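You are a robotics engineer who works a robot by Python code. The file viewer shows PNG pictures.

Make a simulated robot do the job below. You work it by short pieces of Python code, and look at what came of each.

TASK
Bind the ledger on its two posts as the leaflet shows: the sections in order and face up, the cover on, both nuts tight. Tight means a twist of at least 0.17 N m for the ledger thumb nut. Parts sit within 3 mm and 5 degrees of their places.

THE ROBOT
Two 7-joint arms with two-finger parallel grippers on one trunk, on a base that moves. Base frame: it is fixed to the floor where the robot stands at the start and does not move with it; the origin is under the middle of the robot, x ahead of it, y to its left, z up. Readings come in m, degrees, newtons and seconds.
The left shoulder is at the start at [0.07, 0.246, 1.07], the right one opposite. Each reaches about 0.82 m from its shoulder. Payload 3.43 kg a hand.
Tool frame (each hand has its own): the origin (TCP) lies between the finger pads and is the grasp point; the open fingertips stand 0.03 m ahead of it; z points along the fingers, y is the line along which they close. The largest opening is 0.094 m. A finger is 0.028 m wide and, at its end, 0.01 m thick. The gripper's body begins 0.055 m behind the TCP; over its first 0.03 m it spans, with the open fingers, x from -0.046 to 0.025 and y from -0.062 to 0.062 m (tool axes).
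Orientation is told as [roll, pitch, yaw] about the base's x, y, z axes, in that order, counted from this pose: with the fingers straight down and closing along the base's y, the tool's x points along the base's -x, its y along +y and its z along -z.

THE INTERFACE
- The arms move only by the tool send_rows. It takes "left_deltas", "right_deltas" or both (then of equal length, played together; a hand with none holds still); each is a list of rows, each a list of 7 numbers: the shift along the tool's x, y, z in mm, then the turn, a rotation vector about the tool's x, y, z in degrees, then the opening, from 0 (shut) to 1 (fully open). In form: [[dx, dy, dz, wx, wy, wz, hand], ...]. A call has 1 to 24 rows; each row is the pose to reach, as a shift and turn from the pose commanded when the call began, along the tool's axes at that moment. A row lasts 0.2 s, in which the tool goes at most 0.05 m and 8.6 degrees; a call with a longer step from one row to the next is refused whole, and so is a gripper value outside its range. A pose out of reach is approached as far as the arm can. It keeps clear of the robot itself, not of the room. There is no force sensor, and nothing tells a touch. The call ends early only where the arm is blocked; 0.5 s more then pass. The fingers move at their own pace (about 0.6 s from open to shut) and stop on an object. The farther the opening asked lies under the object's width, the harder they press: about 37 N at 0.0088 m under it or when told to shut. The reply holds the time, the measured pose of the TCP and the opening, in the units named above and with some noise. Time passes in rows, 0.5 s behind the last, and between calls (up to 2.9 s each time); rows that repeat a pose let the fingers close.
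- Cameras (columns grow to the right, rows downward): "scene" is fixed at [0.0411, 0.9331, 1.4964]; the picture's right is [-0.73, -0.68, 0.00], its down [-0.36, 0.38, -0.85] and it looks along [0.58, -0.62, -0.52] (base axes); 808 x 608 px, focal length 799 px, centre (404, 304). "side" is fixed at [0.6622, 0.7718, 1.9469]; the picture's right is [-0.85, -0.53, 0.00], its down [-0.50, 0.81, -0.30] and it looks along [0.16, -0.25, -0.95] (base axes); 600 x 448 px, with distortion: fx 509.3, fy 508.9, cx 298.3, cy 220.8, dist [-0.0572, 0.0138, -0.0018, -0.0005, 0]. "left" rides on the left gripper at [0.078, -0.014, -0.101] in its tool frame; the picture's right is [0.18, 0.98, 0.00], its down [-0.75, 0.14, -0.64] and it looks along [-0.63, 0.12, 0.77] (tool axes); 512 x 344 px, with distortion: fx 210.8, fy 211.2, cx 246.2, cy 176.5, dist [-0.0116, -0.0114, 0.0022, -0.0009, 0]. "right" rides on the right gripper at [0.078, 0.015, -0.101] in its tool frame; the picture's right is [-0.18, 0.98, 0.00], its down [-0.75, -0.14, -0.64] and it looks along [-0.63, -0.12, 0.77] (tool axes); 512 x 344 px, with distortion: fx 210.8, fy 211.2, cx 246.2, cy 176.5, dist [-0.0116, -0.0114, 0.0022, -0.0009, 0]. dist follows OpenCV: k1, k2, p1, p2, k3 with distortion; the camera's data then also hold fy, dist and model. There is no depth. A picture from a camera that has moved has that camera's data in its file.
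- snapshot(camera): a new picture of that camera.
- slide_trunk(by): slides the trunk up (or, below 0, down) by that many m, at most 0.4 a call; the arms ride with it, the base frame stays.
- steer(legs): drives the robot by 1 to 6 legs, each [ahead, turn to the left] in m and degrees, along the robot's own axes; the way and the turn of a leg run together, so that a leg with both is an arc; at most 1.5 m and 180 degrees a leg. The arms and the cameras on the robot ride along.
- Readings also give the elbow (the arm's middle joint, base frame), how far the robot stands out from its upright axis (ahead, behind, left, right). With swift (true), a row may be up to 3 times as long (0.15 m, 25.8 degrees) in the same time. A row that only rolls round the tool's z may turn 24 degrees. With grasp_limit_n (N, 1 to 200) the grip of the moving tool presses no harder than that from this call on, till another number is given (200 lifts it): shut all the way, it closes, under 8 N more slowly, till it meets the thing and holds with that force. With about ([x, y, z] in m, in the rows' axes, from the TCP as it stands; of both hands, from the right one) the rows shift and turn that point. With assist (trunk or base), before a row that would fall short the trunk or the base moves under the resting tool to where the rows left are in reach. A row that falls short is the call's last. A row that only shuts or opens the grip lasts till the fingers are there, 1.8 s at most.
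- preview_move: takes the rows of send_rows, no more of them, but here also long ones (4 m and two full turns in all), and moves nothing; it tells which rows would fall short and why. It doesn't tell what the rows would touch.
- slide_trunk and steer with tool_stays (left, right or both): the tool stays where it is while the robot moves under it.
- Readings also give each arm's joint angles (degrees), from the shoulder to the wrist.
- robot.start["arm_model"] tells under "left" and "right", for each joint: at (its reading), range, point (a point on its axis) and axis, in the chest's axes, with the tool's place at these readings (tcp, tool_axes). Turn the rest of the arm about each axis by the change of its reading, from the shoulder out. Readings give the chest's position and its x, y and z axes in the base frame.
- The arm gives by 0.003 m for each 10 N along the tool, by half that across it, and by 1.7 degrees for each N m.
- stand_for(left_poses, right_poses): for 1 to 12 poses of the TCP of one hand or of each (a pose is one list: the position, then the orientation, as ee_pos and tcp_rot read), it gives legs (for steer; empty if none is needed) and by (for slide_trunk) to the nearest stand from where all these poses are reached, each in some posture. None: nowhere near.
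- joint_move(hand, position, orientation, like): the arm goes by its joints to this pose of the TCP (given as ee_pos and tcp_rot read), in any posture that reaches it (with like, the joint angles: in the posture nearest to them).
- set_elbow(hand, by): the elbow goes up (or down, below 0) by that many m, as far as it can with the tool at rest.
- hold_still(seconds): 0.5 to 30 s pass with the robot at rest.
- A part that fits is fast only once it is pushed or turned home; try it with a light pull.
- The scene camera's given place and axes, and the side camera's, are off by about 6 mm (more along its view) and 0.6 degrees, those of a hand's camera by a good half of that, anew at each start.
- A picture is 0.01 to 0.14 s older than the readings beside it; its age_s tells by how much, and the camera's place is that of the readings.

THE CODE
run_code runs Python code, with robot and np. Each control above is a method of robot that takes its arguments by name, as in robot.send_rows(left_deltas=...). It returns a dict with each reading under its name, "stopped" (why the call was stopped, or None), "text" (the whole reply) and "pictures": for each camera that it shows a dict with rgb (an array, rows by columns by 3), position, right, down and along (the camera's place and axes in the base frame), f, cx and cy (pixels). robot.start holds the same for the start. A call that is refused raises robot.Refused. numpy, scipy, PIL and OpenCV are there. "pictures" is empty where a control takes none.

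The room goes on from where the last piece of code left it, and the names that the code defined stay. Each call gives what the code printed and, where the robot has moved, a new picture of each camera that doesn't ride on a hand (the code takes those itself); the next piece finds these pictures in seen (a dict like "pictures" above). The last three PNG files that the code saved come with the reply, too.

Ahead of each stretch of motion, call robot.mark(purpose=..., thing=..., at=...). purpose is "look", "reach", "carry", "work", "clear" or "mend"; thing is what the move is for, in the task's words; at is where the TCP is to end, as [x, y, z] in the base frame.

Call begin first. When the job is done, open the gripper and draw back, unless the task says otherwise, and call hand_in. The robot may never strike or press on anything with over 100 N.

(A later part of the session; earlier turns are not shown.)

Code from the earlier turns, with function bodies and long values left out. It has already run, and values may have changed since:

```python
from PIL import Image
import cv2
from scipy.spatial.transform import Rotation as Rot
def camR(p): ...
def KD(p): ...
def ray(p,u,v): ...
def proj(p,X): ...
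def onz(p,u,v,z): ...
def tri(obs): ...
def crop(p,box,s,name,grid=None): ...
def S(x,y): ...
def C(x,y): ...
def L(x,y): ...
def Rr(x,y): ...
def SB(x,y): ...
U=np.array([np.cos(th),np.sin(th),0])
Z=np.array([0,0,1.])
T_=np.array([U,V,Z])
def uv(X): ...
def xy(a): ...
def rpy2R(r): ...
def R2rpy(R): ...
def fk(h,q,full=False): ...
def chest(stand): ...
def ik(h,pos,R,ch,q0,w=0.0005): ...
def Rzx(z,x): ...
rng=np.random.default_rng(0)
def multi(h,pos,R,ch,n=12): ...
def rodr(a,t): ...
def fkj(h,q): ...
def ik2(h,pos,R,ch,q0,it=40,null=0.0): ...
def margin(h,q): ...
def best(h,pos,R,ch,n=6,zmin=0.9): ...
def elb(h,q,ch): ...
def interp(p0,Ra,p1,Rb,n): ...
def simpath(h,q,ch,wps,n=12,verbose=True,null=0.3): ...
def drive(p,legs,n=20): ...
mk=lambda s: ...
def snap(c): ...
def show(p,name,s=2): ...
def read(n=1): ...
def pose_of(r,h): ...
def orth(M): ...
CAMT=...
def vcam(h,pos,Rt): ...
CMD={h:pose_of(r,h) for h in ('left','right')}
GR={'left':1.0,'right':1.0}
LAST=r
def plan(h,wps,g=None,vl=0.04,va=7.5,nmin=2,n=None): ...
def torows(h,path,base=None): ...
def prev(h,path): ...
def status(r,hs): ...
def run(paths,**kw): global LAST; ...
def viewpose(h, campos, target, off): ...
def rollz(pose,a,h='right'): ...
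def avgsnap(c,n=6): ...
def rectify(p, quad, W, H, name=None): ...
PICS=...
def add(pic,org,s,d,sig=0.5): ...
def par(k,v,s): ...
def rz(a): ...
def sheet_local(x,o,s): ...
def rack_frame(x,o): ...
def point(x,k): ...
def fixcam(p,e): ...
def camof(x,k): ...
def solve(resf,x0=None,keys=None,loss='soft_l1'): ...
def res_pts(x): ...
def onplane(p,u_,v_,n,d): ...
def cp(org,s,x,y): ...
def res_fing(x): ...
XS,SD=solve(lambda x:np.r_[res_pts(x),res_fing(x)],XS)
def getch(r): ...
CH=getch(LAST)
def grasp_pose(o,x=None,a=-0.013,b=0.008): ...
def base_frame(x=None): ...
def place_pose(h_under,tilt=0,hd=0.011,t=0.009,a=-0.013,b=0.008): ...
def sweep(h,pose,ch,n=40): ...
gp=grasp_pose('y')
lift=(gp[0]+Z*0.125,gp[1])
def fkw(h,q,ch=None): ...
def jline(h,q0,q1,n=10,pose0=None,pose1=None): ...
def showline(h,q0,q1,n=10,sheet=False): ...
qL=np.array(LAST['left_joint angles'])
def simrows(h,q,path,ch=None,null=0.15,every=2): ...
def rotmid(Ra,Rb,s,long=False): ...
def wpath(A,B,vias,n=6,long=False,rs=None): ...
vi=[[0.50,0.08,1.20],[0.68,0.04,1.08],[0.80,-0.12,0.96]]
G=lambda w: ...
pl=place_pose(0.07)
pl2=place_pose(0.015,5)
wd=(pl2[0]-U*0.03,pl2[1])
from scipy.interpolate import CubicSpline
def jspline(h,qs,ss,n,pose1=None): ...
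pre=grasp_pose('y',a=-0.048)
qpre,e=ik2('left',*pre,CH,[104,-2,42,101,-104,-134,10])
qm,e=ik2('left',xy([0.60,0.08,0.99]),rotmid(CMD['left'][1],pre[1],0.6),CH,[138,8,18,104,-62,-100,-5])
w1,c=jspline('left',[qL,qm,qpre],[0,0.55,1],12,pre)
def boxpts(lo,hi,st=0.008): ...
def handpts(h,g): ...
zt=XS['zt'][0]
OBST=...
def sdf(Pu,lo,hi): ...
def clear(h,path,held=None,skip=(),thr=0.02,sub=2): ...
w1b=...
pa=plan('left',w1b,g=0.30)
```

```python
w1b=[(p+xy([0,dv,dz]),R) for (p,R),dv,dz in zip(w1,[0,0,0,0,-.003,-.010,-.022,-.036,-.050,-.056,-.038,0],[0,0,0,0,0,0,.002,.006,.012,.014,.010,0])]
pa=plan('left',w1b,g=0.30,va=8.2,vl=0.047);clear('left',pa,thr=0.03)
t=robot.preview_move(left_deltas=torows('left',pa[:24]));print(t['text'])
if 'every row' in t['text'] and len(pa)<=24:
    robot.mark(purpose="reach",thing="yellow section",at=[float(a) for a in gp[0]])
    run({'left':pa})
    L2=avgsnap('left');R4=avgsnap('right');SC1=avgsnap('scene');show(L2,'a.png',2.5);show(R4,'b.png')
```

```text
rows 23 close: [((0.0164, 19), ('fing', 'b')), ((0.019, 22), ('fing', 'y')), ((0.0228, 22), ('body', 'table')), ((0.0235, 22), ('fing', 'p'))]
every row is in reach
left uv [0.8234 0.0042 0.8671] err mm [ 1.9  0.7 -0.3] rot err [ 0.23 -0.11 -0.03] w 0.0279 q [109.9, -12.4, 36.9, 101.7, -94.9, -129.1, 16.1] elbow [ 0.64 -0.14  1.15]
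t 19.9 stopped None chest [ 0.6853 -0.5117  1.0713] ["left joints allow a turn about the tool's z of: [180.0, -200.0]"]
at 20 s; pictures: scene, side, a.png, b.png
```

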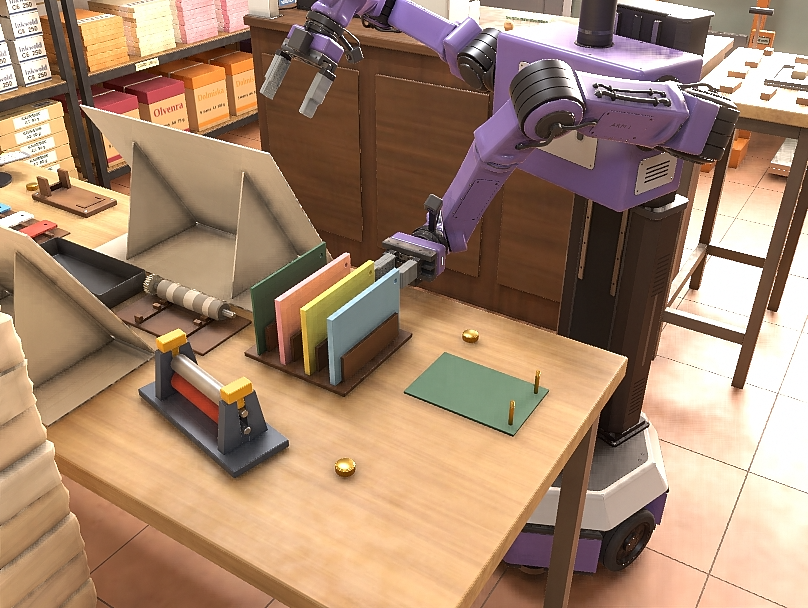

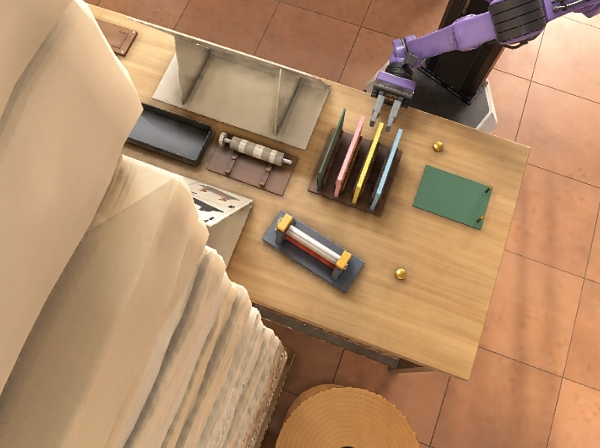

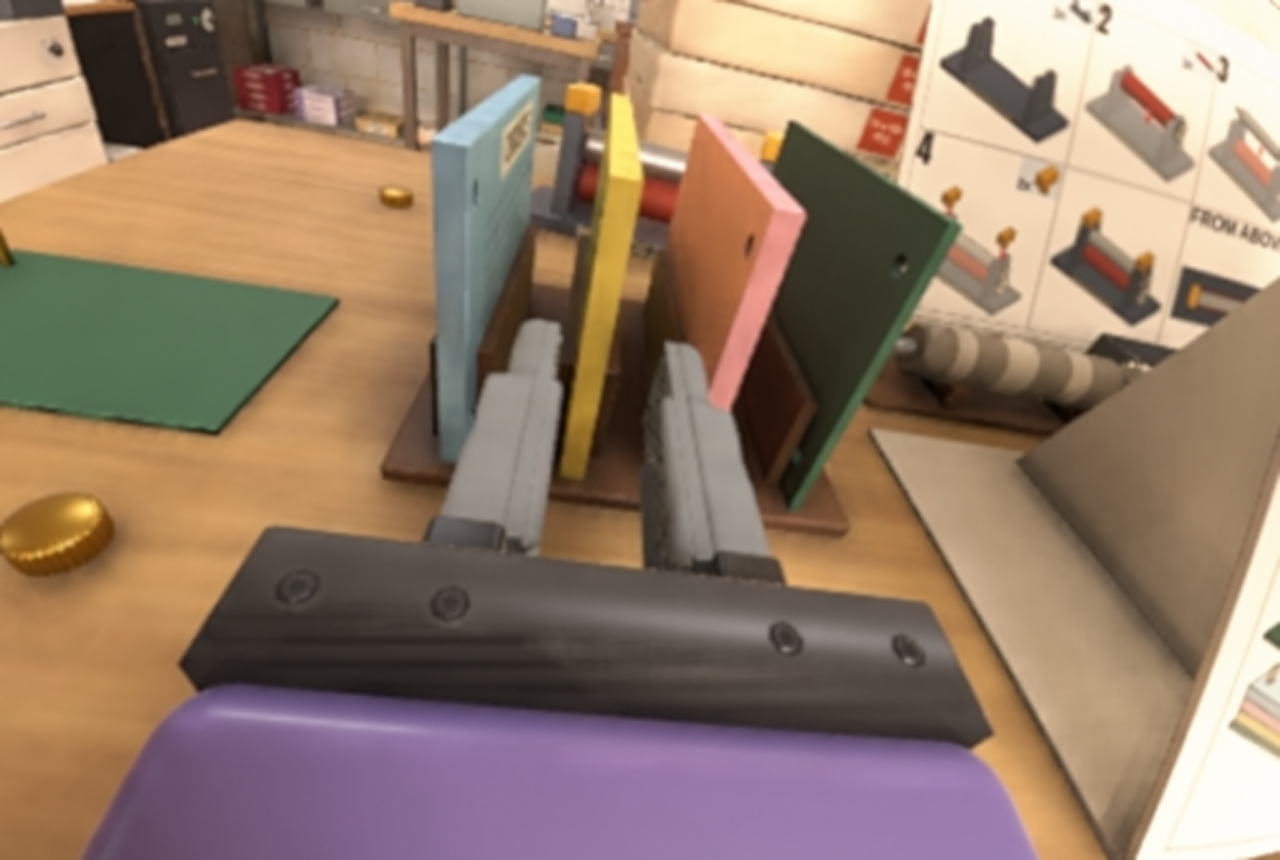

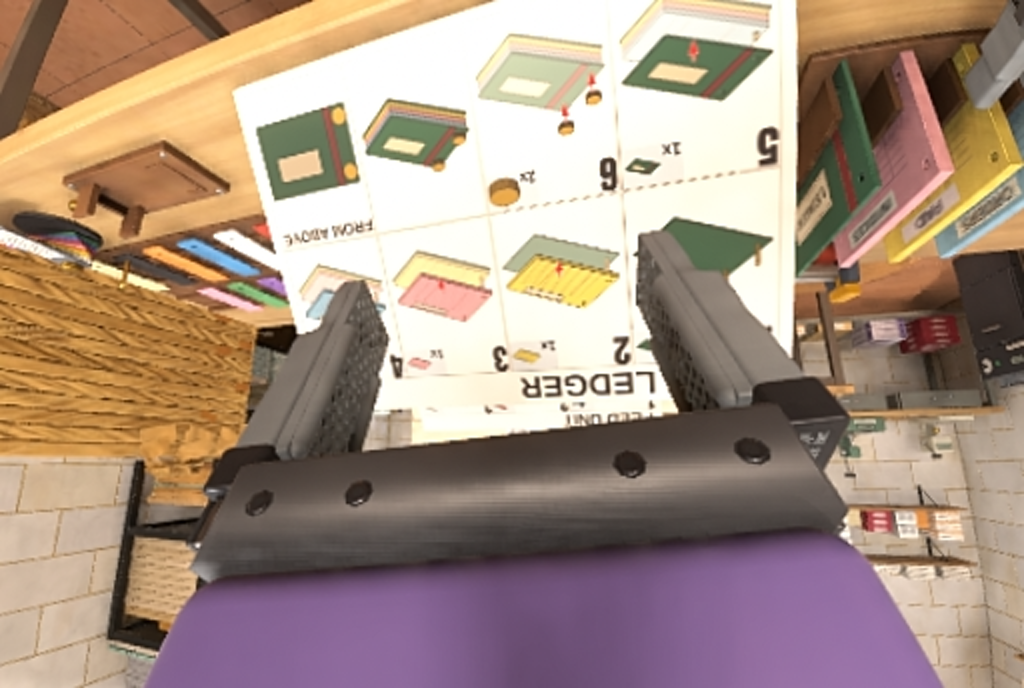

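```python
from scipy.ndimage import map_coordinates
PICS['L2']=(L2,'left');par('pic_L2',np.zeros(6),[.0007]*3+[.0015]*3)
def toolpose(p,h):
    c,M=CAMT[h];Rt=orth(camR(p)).T@M;return np.array(p['position'])-Rt@c,Rt
def sheet_box(x,o,frame=None):
    L_,W_,t_,hd=x['dimG' if o=='g' else 'dimS'];p,R=frame or rack_frame(x,o)
    return (p+R@[L_/2,0,0],R,np.array([L_,W_,t_])/2)
def plate_box(x,o):
    u,v,yw,L_,W_,t_=x[o];R=T_.T@rz(yw);return (xy([u,v,x['zt'][0]+t_/2])+R@[L_/2,0,0],R,np.array([L_,W_,t_])/2)
def hand_boxes(pose,w,m=0.002):
    p,R=pose;B=[]
    def bx(lo,hi): lo=np.array(lo)-m;hi=np.array(hi)+m;B.append((p+R@((lo+hi)/2),R,(hi-lo)/2))
    for s in (-1,1):
        a,b=sorted([s*(w/2+m),s*(w/2+.0105)]);bx([-.014,a,0],[.014,b,.028])
        a,b=sorted([s*(w/2+m),s*(w/2+.0145)]);bx([-.017,a,-.057],[.017,b,0])
    bx([-.046,-.046,-.085],[.025,.046,-.057]);bx([-.046,-.046,-.25],[.035,.046,-.085])
    return B
def occl(o,Pw,boxes,eps=0.0006):
    D=Pw-o;hit=np.zeros(len(Pw),bool)
    for c,R,hf in boxes:
        ol=R.T@(o-c);dl=D@R;hf=hf-min(eps,hf.min()*0.3)
        if (np.abs(ol)<hf).all(): continue
        with np.errstate(all='ignore'):
            t1=(-hf-ol)/dl;t2=(hf-ol)/dl
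        tn=np.nanmax(np.minimum(t1,t2),1);tf=np.nanmin(np.maximum(t1,t2),1)
        hit|=(tn<tf)&(tn<1)&(tf>0)
    return hit
EDG=[(ax,s1,s2) for ax in range(3) for s1 in (-1,1) for s2 in (-1,1)]
def edge_local(e,s):
    ax,s1,s2=e;L_=np.zeros((len(s),3));L_[:,ax]=s;L_[:,(ax+1)%3]=s1;L_[:,(ax+2)%3]=s2;return L_
def measure(cam,boxes,occ,rad=2.5,sep=3.0,thr=10,skip=None,step=3):
    """boxes: dict name->box to be measured. returns list of (name,local unit coords,observed px,normal)"""
    img=cam['rgb'].astype(float);H,W=img.shape[:2];o=np.array(cam['position']);allb=list(boxes.values())+occ;S_=[]
    for nm,(c,R,hf) in boxes.items():
        ol=R.T@(o-c)
        for e in EDG:
            ax,s1,s2=e
            if not(ol[(ax+1)%3]*s1>hf[(ax+1)%3] or ol[(ax+2)%3]*s2>hf[(ax+2)%3]): continue
            s=np.linspace(-1,1,300);Lc=edge_local(e,s);Pw=c+(Lc*hf)@R.T
            zc=(Pw-o)@np.array(cam['along']);ok=zc>0.45*np.linalg.norm(Pw-o,axis=1)
            if ok.sum()<2: continue
            px=proj(cam,Pw);tg=np.gradient(px,axis=0);arc=np.cumsum(np.linalg.norm(tg,axis=1));tg/=np.linalg.norm(tg,axis=1)[:,None]+1e-12
            ok&=(px[:,0]>4)&(px[:,0]<W-5)&(px[:,1]>4)&(px[:,1]<H-5)&~occl(o,Pw,allb)
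            S_.append((nm,e,Lc,px,tg,arc,ok))
    out=[];offs=np.arange(-rad-1,rad+1.01,0.25)
    for i,(nm,e,Lc,px,tg,arc,ok) in enumerate(S_):
        if skip and skip(nm,e): continue
        oth=np.vstack([s[3][s[6]] for j,s in enumerate(S_) if j!=i]+[np.array([[1e5,1e5]])])
        bad=arc[~ok];last=-99;rec=[]
        for k in np.where(ok)[0]:
            if arc[k]-last<step or arc[k]<2 or arc[-1]-arc[k]<2 or (len(bad) and np.abs(bad-arc[k]).min()<3): continue
            if np.linalg.norm(oth-px[k],axis=1).min()<sep: continue
            last=arc[k];n=np.array([-tg[k,1],tg[k,0]])
            q=px[k]+offs[:,None,None]*n+np.array([-1,0,1])[None,:,None]*tg[k]
            pr=np.stack([map_coordinates(img[...,ch_],[q[...,1],q[...,0]],order=1).mean(1) for ch_ in range(3)],1)
            g=np.linalg.norm(pr[4:]-pr[:-4],axis=1);oo=offs[2:-2]
            j=np.argmax(g*np.exp(-oo**2/(2*rad**2)))
            if g[j]<thr or j<2 or j>len(g)-3: continue
            lo=j;hi=j
            while lo>0 and g[lo-1]>0.6*g[j] and j-lo<6: lo-=1
            while hi<len(g)-1 and g[hi+1]>0.6*g[j] and hi-j<6: hi+=1
            w=g[lo:hi+1]-0.6*g[j];d=(w*oo[lo:hi+1]).sum()/w.sum()
            rec.append((Lc[k],px[k]+d*n,n))
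        if len(rec)>=3: out.append((nm,e,np.array([r_[0] for r_ in rec]),np.array([r_[1] for r_ in rec]),np.array([r_[2] for r_ in rec])))
    return out
def edge_res(cam,boxes,M,sig=0.35,raw=False):
    if not M: return np.zeros(0)
    Pw=np.vstack([boxes[nm][0]+(Lc*boxes[nm][2])@boxes[nm][1].T for nm,e,Lc,ob,n in M])
    d=((proj(cam,Pw)-np.vstack([m[3] for m in M]))*np.vstack([m[4] for m in M])).sum(1)
    if raw: return d
    w=np.concatenate([np.full(len(m[2]),1/np.sqrt(1+len(m[2])/4)) for m in M])
    d=d/sig;return np.sign(d)*np.sqrt(np.log1p(d**2/4)*4)*w
def draw(cam,boxes,M,box,s,name,extra=None):
    im=crop(cam,box,s,name).copy()
    f=lambda q:(int(round((q[0]-box[0]+.5)*s)),int(round((q[1]-box[1]+.5)*s)))
    for nm,e,Lc,ob,n in M:
        pr=proj(cam,boxes[nm][0]+(Lc*boxes[nm][2])@boxes[nm][1].T)
        for a,b in zip(pr,ob): cv2.circle(im,f(b),2,(255,0,0),-1);cv2.circle(im,f(a),1,(0,0,255),-1)
    if extra is not None:
        for q in proj(cam,extra): cv2.drawMarker(im,f(q),(0,255,255),cv2.MARKER_CROSS,9,1)
    Image.fromarray(im).save(name);return im
def static_boxes(x,sheets='bypg'):
    B={o:sheet_box(x,o) for o in sheets};B['B']=plate_box(x,'B');B['r']=plate_box(x,'r');return B
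def static_occ(x):
    O=[]
    for o in 'bypg':
        p,R=rack_frame(x,o);t_=x['dimG' if o=='g' else 'dimS'][2];W_=x['dimG' if o=='g' else 'dimS'][1]
        for s in (-1,1): O.append((p+R@[0.083,-W_/2+0.021,s*(t_/2+0.0035)],R,np.array([0.072,0.023,0.004])))
    for i in (0,1): O.append((point(x,'P:%db'%i)+Z*0.019,np.eye(3),np.array([.005,.005,.021])))
    O.append((xy([1.19,0.01,0.935]),T_.T@rodr([1,0,0],np.radians(-29.5)),np.array([0.215,0.003,0.16])))
    return O
HW={'L0':.0943,'R0':.0941,'L1':.0943,'R1':.0941,'R2':.0941,'R3':.0941,'L2':.0279}
def noskip(nm,e): return nm in 'Br' and not(e[0]!=2 and (e[2] if e[0]==0 else e[1])==1)
def measure_static(x,rad=2.5):
    M={}
    for k,(p,c) in PICS.items():
        if k not in HW and k not in('sc','sd'): continue
        occ=static_occ(x)+(hand_boxes(toolpose(p,c),HW[k],0.003) if k in HW else [])
        M[k]=measure(camof(x,k),static_boxes(x),occ,rad=rad,sep=2.2 if c!='left' else 3.0)
    return M
XS['pic_L2']=np.zeros(6)
for it,rad in enumerate((3.5,2,1.5)):
    MS=measure_static(XS,rad)
    def res_all(x):
        B=static_boxes(x);return np.concatenate([res_pts(x)*0.6,res_fing(x)]+[edge_res(camof(x,k),B,MS[k],0.35 if it else 1.0) for k in MS])
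    XS,SD=solve(res_all,XS,loss='linear')
for k in XS:
    if not k.startswith('pic') or k=='pic_L2': print(k,XS[k],'+-',SD[k])
B=static_boxes(XS);print({k:(len(d:=edge_res(camof(XS,k),B,MS[k],raw=True)),round(float(np.median(np.abs(d))),2) if len(d) else 0) for k in MS})
draw(camof(XS,'L2'),B,MS['L2'],(0,10,400,230),3,'a.png');draw(camof(XS,'sc'),B,MS['sc'],(235,230,560,440),4,'b.png');
```

```text
cam_scene [ 0.0049  0.004  -0.0063  0.0062  0.0092  0.0114] +- [0.0013 0.0015 0.0019 0.0015 0.0012 0.0013]
cam_side [-0.0031  0.0019 -0.0008 -0.0001 -0.0002 -0.0013] +- [0.0028 0.0036 0.0025 0.003  0.0024 0.002 ]
cam_left [ 0.0034 -0.0029 -0.0023  0.002   0.0011  0.0038] +- [0.0003 0.0005 0.0007 0.0016 0.0015 0.0015]
cam_right [-0.0039  0.0003 -0.0011  0.0002 -0.0047  0.0033] +- [0.0003 0.0006 0.0007 0.0018 0.0015 0.0014]
zt [0.7985] +- [0.0007]
B [0.5167 0.1118 0.0074 0.1693 0.1138 0.003 ] +- [0.0006 0.0006 0.0031 0.0005 0.0006 0.0003]
P [0.0127 0.0802 0.0375] +- [0.0005 0.0007 0.0007]
r [0.75   0.1346 0.008  0.1854 0.18   0.0054] +- [0.0005 0.0006 0.0022 0.0004 0.0005 0.0002]
dimS [0.1653 0.1103 0.0095 0.0104] +- [0.0004 0.0002 0.0001 0.0007]
dimG [0.169  0.1164 0.0041 0.0126] +- [0.0006 0.0006 0.0002 0.0017]
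b [0.776  0.0518 0.0099 0.0005] +- [0.0004 0.0006 0.0018 0.0025]
y [0.8209 0.0525 0.0092 0.0023] +- [0.0004 0.0006 0.0018 0.0022]
p [0.8662 0.0529 0.01   0.0006] +- [0.0004 0.0006 0.0018 0.0025]
g [0.9113 0.0514 0.0095 0.0004] +- [0.0004 0.0006 0.0024 0.003 ]
n0 [0.6731 0.001 ] +- [0.001 0.001]
n1 [0.6615 0.3391] +- [0.001  0.0011]
nh [0.0107] +- [0.0014]
tip [0.0137 0.028 ] +- [0.0002 0.0007]
pic_L2 [ 0.001  -0.0001 -0.0006  0.0007 -0.0011  0.0016] +- [0.0004 0.0006 0.0005 0.0013 0.0013 0.0012]
{'sc': (470, 0.11), 'sd': (211, 0.09), 'L0': (15, 0.08), 'R0': (8, 0.1), 'L1': (80, 0.17), 'R1': (68, 0.1), 'R2': (290, 0.11), 'R3': (299, 0.1), 'L2': (463, 0.15)}
at 20 s; pictures: a.png, b.png
```

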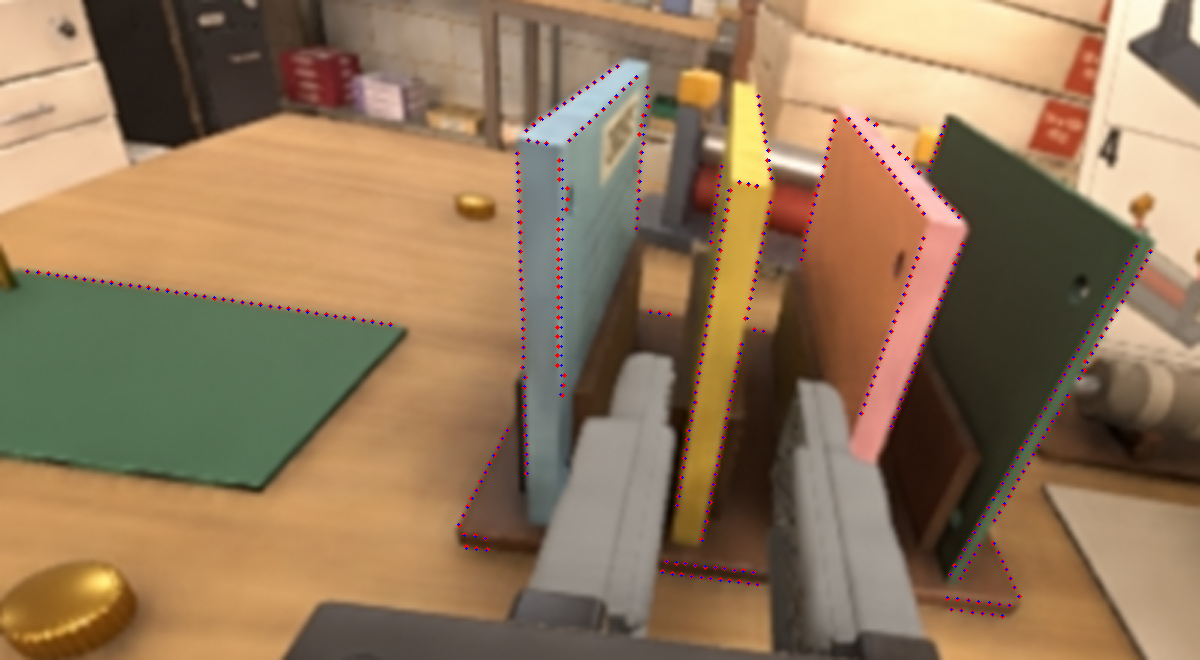

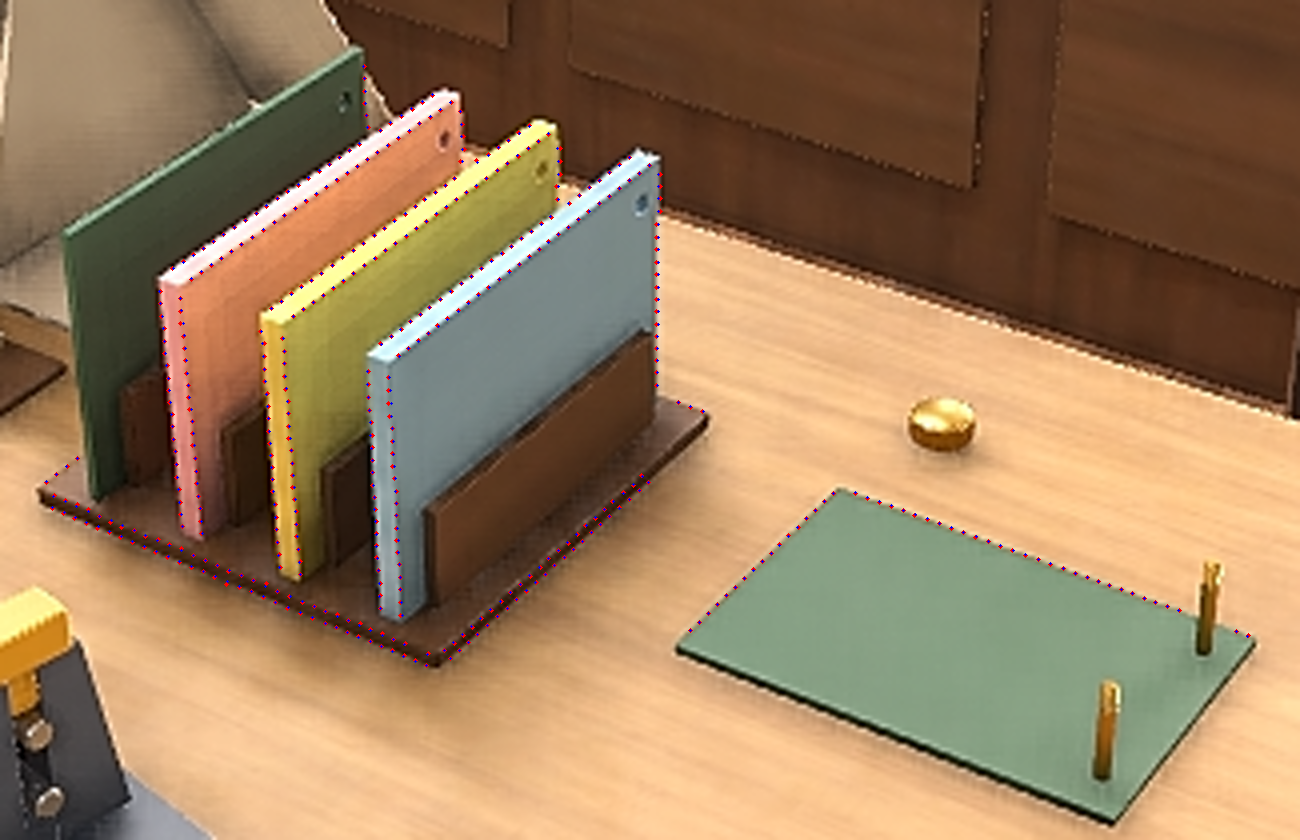

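```python
def truepose(x,k):
    p,c=PICS[k];return toolpose(fixcam(p,x['pic_'+k]),c)
def dpose(A,B): return np.round(uv(A[0]-B[0])*1000,2),np.round(np.degrees(uv(Rot.from_matrix(A[1]@B[1].T).as_rotvec())),2)
tp=truepose(XS,'L2');print('true-cmd',dpose(tp,CMD['left']),'camread-cmd',dpose(toolpose(L2,'left'),CMD['left']),'reading-cmd',dpose(pose_of(LAST,'left'),CMD['left']))
gp=grasp_pose('y');print(uv(gp[0]),dpose(gp,tp))
for i in range(3): print(dpose(toolpose(snap('left'),'left'),CMD['left']))
c2=camof(XS,'L2');zt=XS['zt'][0]
print('leaflet edge',uv(onz(c2,348,171.5,zt)),uv(onz(c2,446,343,zt)),uv(onz(c2,454,343,zt)))
print('nut',uv(onz(c2,22,209,zt+0.011)))
```

```text
true-cmd (array([ 2.3 ,  2.24, -1.61]), array([ 0.2 , -0.24, -0.07])) camread-cmd (array([ 1.28,  2.68, -2.16]), array([ 0.24, -0.13, -0.08])) reading-cmd (array([ 1.87,  0.67, -0.31]), array([ 0.23, -0.11, -0.03]))
[0.821  0.0395 0.8671] (array([-2.81, 33.77,  1.29]), array([-0.2 , -0.07,  0.27]))
(array([ 1.28,  2.68, -2.16]), array([ 0.24, -0.13, -0.08]))
(array([ 1.28,  2.68, -2.16]), array([ 0.24, -0.13, -0.08]))
(array([ 1.28,  2.68, -2.16]), array([ 0.24, -0.13, -0.08]))
leaflet edge [0.9798 0.1286 0.7985] [ 0.9822 -0.0612  0.7985] [ 0.9893 -0.0613  0.7985]
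nut [0.6759 0.0009 0.8095]
at 20 s; pictures: none, as the robot has not moved
```

```python
OFF={h:(np.zeros(3),np.eye(3)) for h in CMD}
def setoff(h,tp): OFF[h]=(tp[0]-CMD[h][0],tp[1]@CMD[h][1].T)
def cm(h,pose): return pose[0]-OFF[h][0],OFF[h][1].T@pose[1]
setoff('left',tp)
g_=cm('left',gp)
pa=plan('left',[(g_[0]-g_[1][:,2]*0.016,g_[1]),g_],n=4)
pa+=[(g_[0],g_[1],0.30),(g_[0],g_[1],0.0)]
robot.mark(purpose="reach",thing="yellow section",at=[float(a) for a in gp[0]])
run({'left':pa},grasp_limit_n=200)
L3=avgsnap('left',3);SC2=avgsnap('scene',3);show(L3,'a.png',2.5);crop(SC2,(290,200,480,400),5,'b.png');
```

```text
left uv [0.8203 0.0406 0.8683] err mm [ 1.5  3.3 -0.4] rot err [-0.   -0.16  0.3 ] w 0.0084 q [109.8, -9.3, 35.7, 98.5, -101.9, -121.8, 9.5] elbow [ 0.63 -0.13  1.14]
t 21.6 stopped None chest [ 0.6854 -0.5123  1.0698] ["left joints allow a turn about the tool's z of: [180.0, -210.0]"]
at 22 s; pictures: scene, side, a.png, b.png
```

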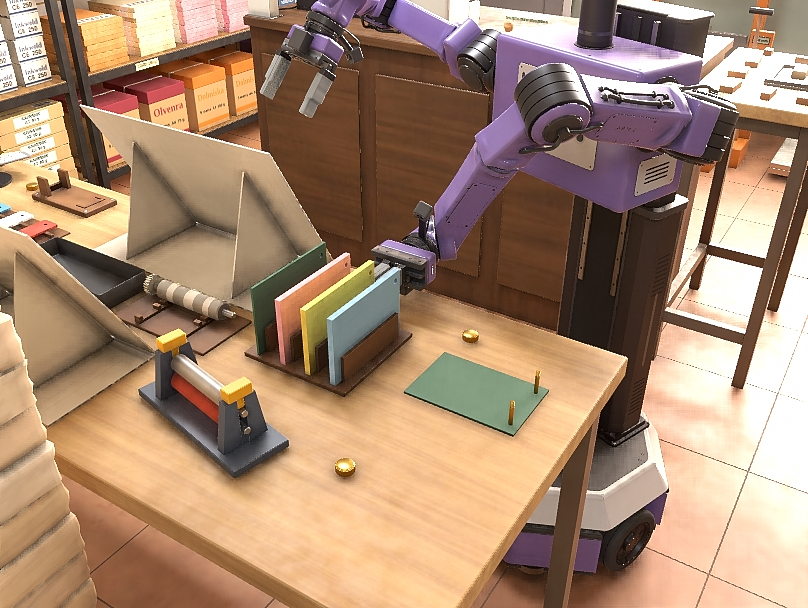

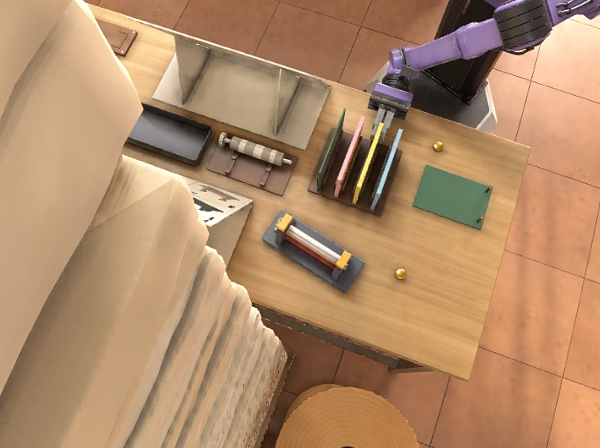

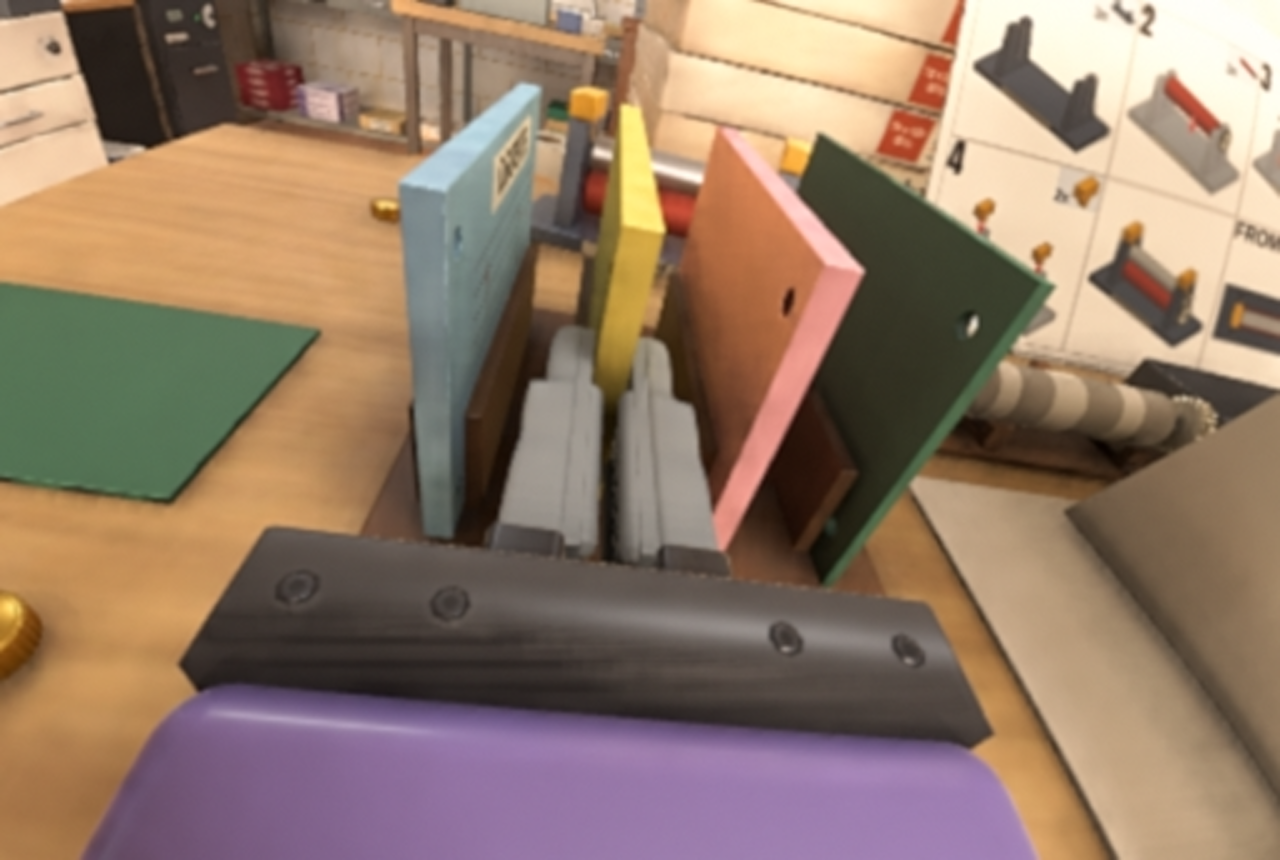

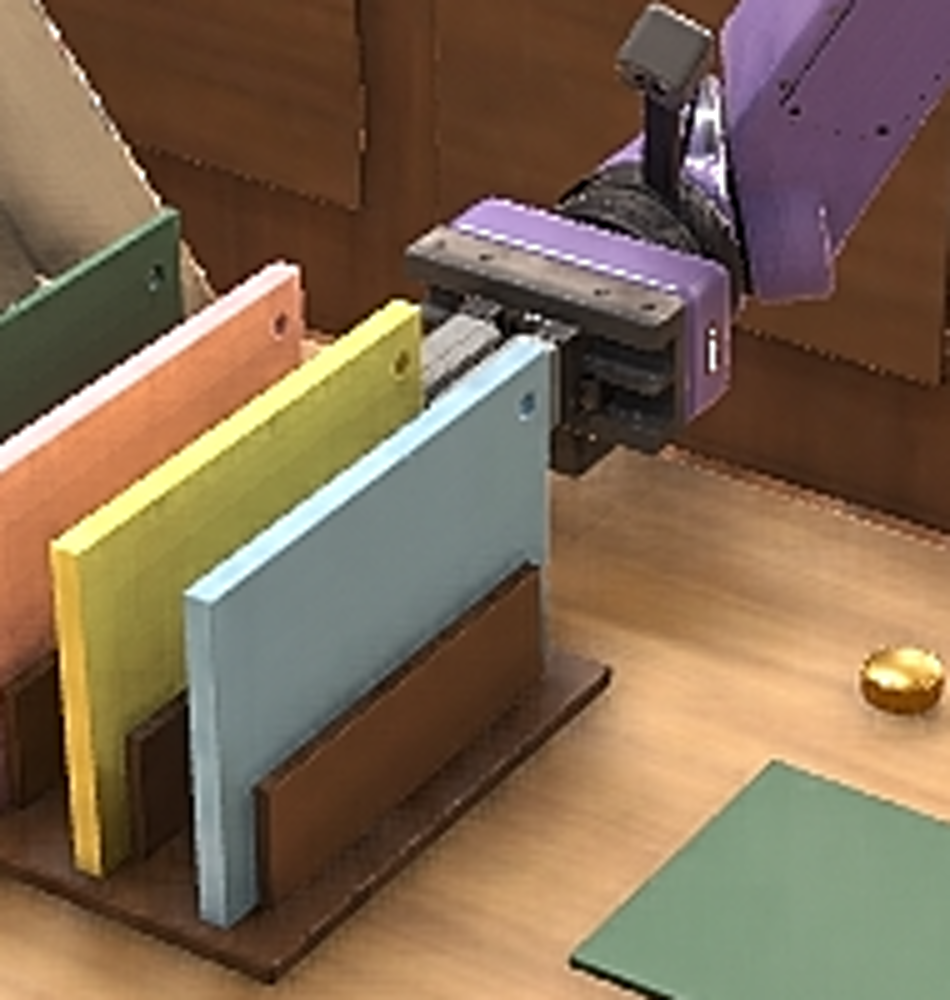

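```python
lf=(CMD['left'][0]+Z*0.13,CMD['left'][1])
robot.mark(purpose="carry",thing="yellow section",at=[float(a) for a in place_pose(0.015,5)[0]])
run({'left':plan('left',[lf],vl=0.03)})
L4=avgsnap('left',3);SC3=avgsnap('scene',3)
a=crop(L3,(200,10,310,190),5,'a.png');b=crop(L4,(200,10,310,190),5,'a.png');Image.fromarray(np.hstack([a,b])).save('a.png')
PICS['L3']=(L3,'left');par('pic_L3',np.zeros(6),[.001]*3+[.0015]*3);XS['pic_L3']=np.zeros(6);HW['L3']=0.0084
p_,R_=rack_frame(XS,'g');q=[p_+R_@[a_,b_,-0.002] for a_,b_ in [(0.03,0.028),(0,0.028),(0,0.058),(0.03,0.058)]]
rectify(camof(XS,'L3'),np.array(q),600,600,'b.png');
```

```text
left uv [0.8197 0.0375 1.0003] err mm [0.9 0.2 1.6] rot err [-0.23 -0.13  0.3 ] w 0.0084 q [128.0, 0.1, 45.7, 109.4, -98.8, -117.5, -4.1] elbow [ 0.58 -0.14  1.23]
t 23.5 stopped None chest [ 0.6851 -0.5121  1.07  ] ["left joints allow a turn about the tool's z of: [170.0, -230.0]"]
at 23 s; pictures: scene, side, a.png, b.png
```

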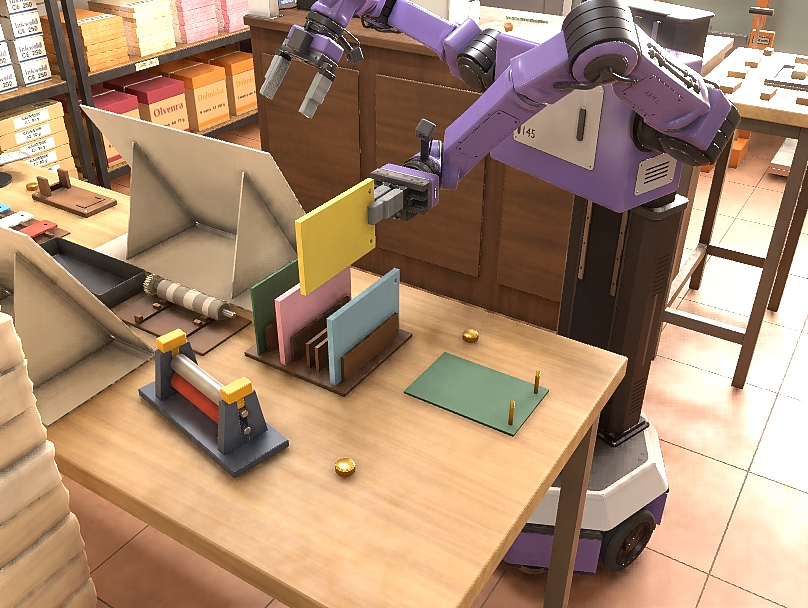

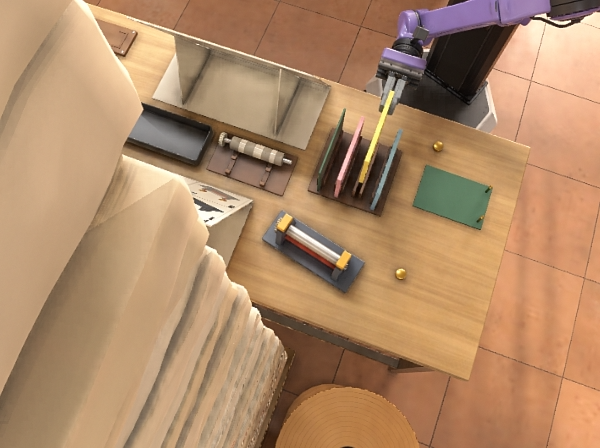

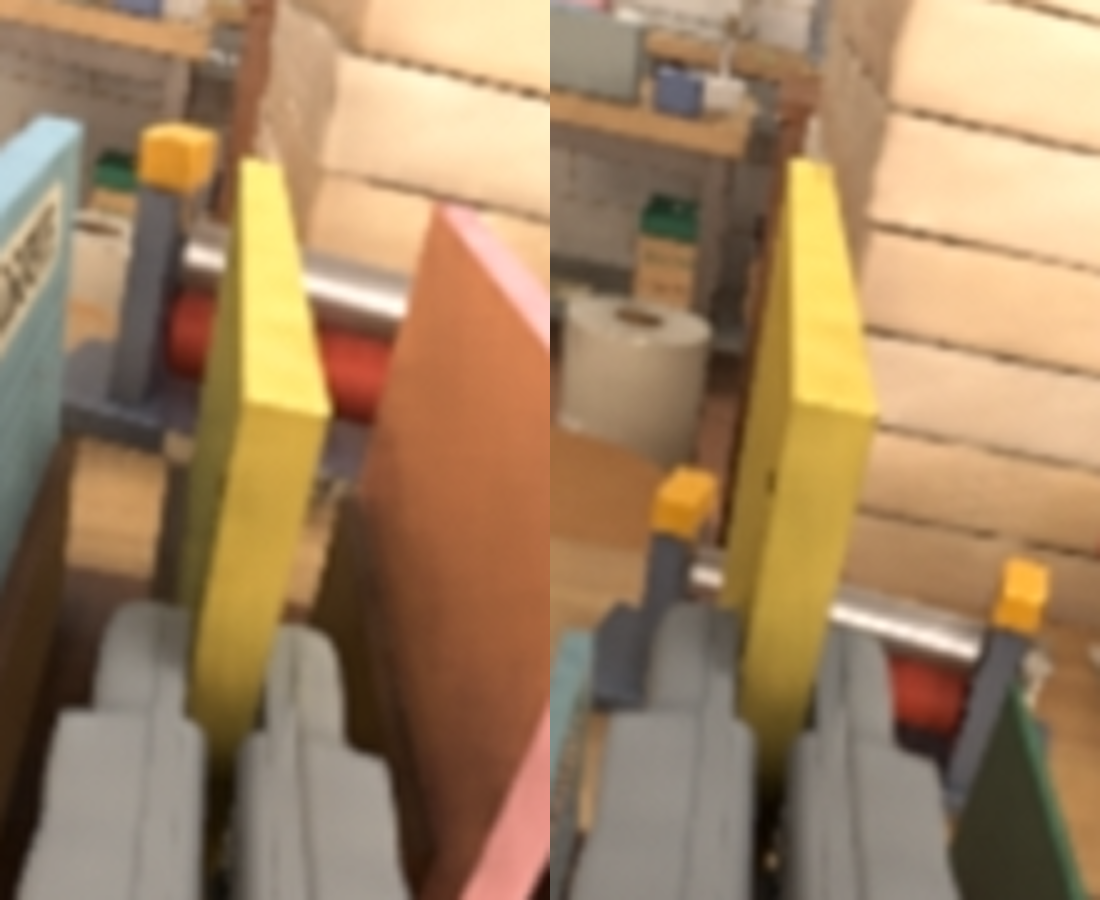

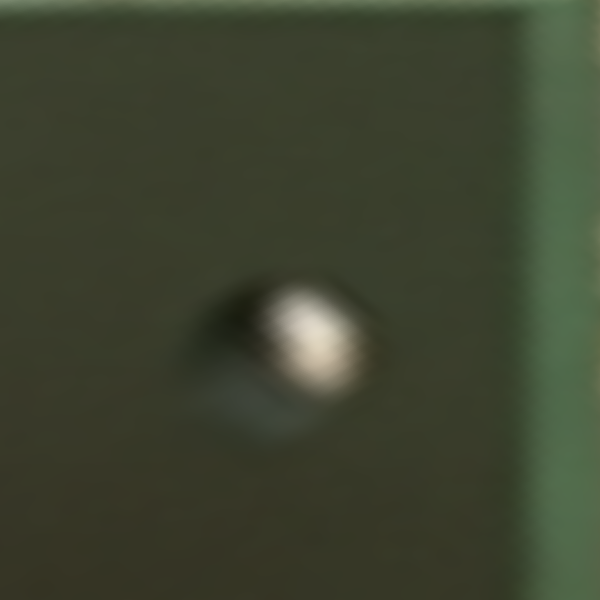

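```python
HELD=boxpts([-0.063,-0.0047,0.013],[0.047,0.0047,0.179],0.01)
hov=cm('left',place_pose(0.052,2))
def carry_wps(A,hov,vv,n=10):
    top=(hov[0]+Z*0.03,hov[1])
    return wpath(A,top,vv,n)+[hov]
qn=np.array(LAST['left_joint angles'])
for nm,vv in {'out':[[0.66,-0.02,1.02],[0.45,0.08,0.97]],'out2':[[0.68,0.0,1.03],[0.46,0.10,0.98]],'high':[[0.66,-0.02,1.08],[0.45,0.08,1.02]]}.items():
    pa=plan('left',carry_wps(CMD['left'],hov,vv),vl=0.045,va=8);print(nm);clear('left',pa,HELD,skip=('y',),thr=0.03);t=prev('left',pa[:24])
    simrows('left',qn,pa,every=2,null=0.05)
```

```text
out
rows 17 close: [((-0.0186, 7), ('held', 'press')), ((-0.0124, 10), ('held', 'div')), ((-0.0046, 6), ('held', 'b')), ((0.0159, 16), ('held', 'post1')), ((0.0162, 16), ('held', 'post0')), ((0.0192, 16), ('fing', 'post1')), ((0.0193, 16), ('body', 'table')), ((0.0234, 8), ('held', 'p')), ((0.026, 5), ('fing', 'b')), ((0.0281, 9), ('held', 'rack')), ((0.0281, 13), ('body', 'post0')), ((0.0289, 3), ('body', 'b'))]
every row is in reach
1 tcp [0.8  0.07 0.99] z [ 0.11  0.99 -0.12] [ 128.   11.   43.  113. -117. -100.   -9.] step 12 m 31 e 0.000 wr [ 0.78 -0.11  1.01] el [ 0.52 -0.12  1.23]
3 tcp [0.77 0.11 0.97] z [ 0.29  0.93 -0.24] [ 129.   25.   39.  115. -137.  -75.  -14.] step 13 m 27 e 0.000 wr [ 0.72 -0.06  1.02] el [ 0.46 -0.12  1.22]
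5 tcp [0.74 0.14 0.96] z [ 0.47  0.82 -0.32] [ 129.   38.   35.  114. -157.  -50.  -15.] step 13 m 7 e 0.000 wr [ 0.65 -0.02  1.02] el [ 0.39 -0.12  1.2 ]
7 tcp [0.71 0.15 0.94] z [ 0.64  0.69 -0.35] [ 117.   58.   49.  111. -164.  -25.  -35.] step 14 m 0 e 0.000 wr [0.58 0.02 1.01] el [ 0.31 -0.13  1.13]
9 tcp [0.66 0.16 0.93] z [ 0.78  0.52 -0.34] [ 115.   67.   48.  105. -163.    3.  -48.] step 14 m 1 e 0.000 wr [0.51 0.06 0.99] el [ 0.28 -0.15  1.11]
11 tcp [0.61 0.15 0.91] z [ 0.9   0.34 -0.28] [ 121.   69.   35.   97. -164.   33.  -55.] step 15 m 0 e 0.000 wr [0.44 0.08 0.97] el [ 0.27 -0.17  1.11]
13 tcp [0.56 0.13 0.9 ] z [ 0.97  0.16 -0.17] [ 124.   65.   20.   87. -164.   65.  -64.] step 17 m 0 e 0.000 wr [0.37 0.1  0.93] el [ 0.28 -0.16  1.12]
15 tcp [0.5  0.12 0.89] z [ 1.    0.01 -0.04] [ 117.   56.    8.   73. -164.  101.  -77.] step 16 m 0 e 0.000 wr [0.31 0.12 0.89] el [ 0.31 -0.13  1.12]
16 tcp [0.5  0.12 0.86] z [ 1.    0.01 -0.04] [ 111.   54.   10.   70. -163.  103.  -81.] step 7 m 1 e 0.000 wr [0.31 0.12 0.87] el [ 0.32 -0.12  1.1 ]
out2
rows 17 close: [((-0.0272, 7), ('held', 'press')), ((-0.0046, 10), ('held', 'b')), ((-0.0018, 10), ('held', 'div')), ((0.0159, 16), ('held', 'post1')), ((0.0162, 16), ('held', 'post0')), ((0.0192, 16), ('fing', 'post1')), ((0.0193, 16), ('body', 'table')), ((0.026, 3), ('held', 'p')), ((0.0278, 6), ('fing', 'b'))]
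every row is in reach
1 tcp [0.8  0.08 0.99] z [ 0.11  0.99 -0.12] [ 127.   11.   44.  111. -117.  -99.  -11.] step 13 m 33 e 0.000 wr [ 0.78 -0.1   1.01] el [ 0.53 -0.12  1.23]
3 tcp [0.78 0.13 0.98] z [ 0.29  0.93 -0.24] [ 128.   23.   40.  110. -137.  -72.  -17.] step 13 m 27 e 0.000 wr [ 0.73 -0.04  1.03] el [ 0.46 -0.11  1.22]
5 tcp [0.76 0.17 0.97] z [ 0.47  0.82 -0.32] [ 127.   35.   38.  107. -154.  -46.  -19.] step 13 m 10 e 0.000 wr [0.67 0.01 1.03] el [ 0.41 -0.11  1.2 ]
7 tcp [0.72 0.18 0.96] z [ 0.64  0.69 -0.35] [ 118.   52.   47.  104. -164.  -21.  -32.] step 12 m 0 e 0.000 wr [0.6  0.05 1.02] el [ 0.34 -0.12  1.14]
9 tcp [0.67 0.18 0.94] z [ 0.78  0.52 -0.34] [ 115.   62.   48.   99. -163.    6.  -46.] step 14 m 1 e 0.000 wr [0.52 0.08 1.  ] el [ 0.3  -0.14  1.12]
11 tcp [0.62 0.17 0.92] z [ 0.9   0.34 -0.28] [ 119.   65.   37.   92. -164.   35.  -54.] step 14 m 0 e 0.000 wr [0.45 0.1  0.97] el [ 0.28 -0.15  1.12]
13 tcp [0.56 0.14 0.9 ] z [ 0.97  0.16 -0.17] [ 122.   64.   22.   84. -164.   66.  -63.] step 16 m 0 e 0.000 wr [0.38 0.11 0.94] el [ 0.28 -0.15  1.12]
15 tcp [0.5  0.12 0.89] z [ 1.    0.01 -0.04] [ 117.   56.    8.   73. -164.  101.  -77.] step 16 m 0 e 0.000 wr [0.31 0.12 0.89] el [ 0.31 -0.13  1.12]
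16 tcp [0.5  0.12 0.86] z [ 1.    0.01 -0.04] [ 111.   54.   10.   70. -163.  103.  -81.] step 6 m 1 e 0.000 wr [0.31 0.12 0.87] el [ 0.32 -0.12  1.1 ]
high
rows 17 close: [((-0.0045, 10), ('held', 'b')), ((0.0077, 4), ('held', 'press')), ((0.0159, 16), ('held', 'post1')), ((0.0162, 16), ('held', 'post0')), ((0.0192, 16), ('fing', 'post1')), ((0.0193, 16), ('body', 'table'))]
every row is in reach
1 tcp [0.8  0.07 1.01] z [ 0.11  0.99 -0.12] [ 130.   13.   45.  114. -116.  -99.  -12.] step 13 m 30 e 0.000 wr [ 0.78 -0.11  1.03] el [ 0.51 -0.13  1.24]
3 tcp [0.77 0.11 1.02] z [ 0.29  0.93 -0.24] [ 133.   28.   43.  115. -132.  -73.  -22.] step 13 m 29 e 0.000 wr [ 0.72 -0.06  1.06] el [ 0.44 -0.13  1.24]
5 tcp [0.74 0.14 1.02] z [ 0.47  0.82 -0.32] [ 135.   42.   40.  114. -145.  -46.  -30.] step 13 m 19 e 0.000 wr [ 0.65 -0.01  1.08] el [ 0.37 -0.14  1.22]
7 tcp [0.7  0.16 1.01] z [ 0.64  0.69 -0.35] [ 136.   54.   36.  111. -152.  -20.  -39.] step 13 m 12 e 0.000 wr [0.58 0.03 1.07] el [ 0.31 -0.15  1.18]
9 tcp [0.65 0.16 0.98] z [ 0.78  0.52 -0.34] [ 138.   62.   28.  106. -155.    8.  -49.] step 14 m 9 e 0.000 wr [0.5  0.06 1.05] el [ 0.28 -0.17  1.16]
11 tcp [0.6  0.15 0.95] z [ 0.9   0.34 -0.28] [ 138.   64.   19.   98. -159.   37.  -55.] step 14 m 5 e 0.000 wr [0.43 0.09 1.01] el [ 0.27 -0.17  1.15]
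13 tcp [0.55 0.13 0.92] z [ 0.97  0.16 -0.17] [ 130.   64.   15.   87. -164.   67.  -63.] step 15 m 0 e 0.000 wr [0.37 0.1  0.95] el [ 0.28 -0.16  1.13]
15 tcp [0.5  0.12 0.88] z [ 1.    0.01 -0.04] [ 117.   56.    8.   73. -164.  101.  -77.] step 16 m 0 e 0.000 wr [0.31 0.12 0.89] el [ 0.31 -0.13  1.12]
16 tcp [0.5  0.12 0.86] z [ 1.    0.01 -0.04] [ 111.   54.   10.   70. -162.  103.  -81.] step 6 m 2 e 0.000 wr [0.31 0.12 0.87] el [ 0.32 -0.12  1.1 ]
at 23 s; pictures: scene, side
```

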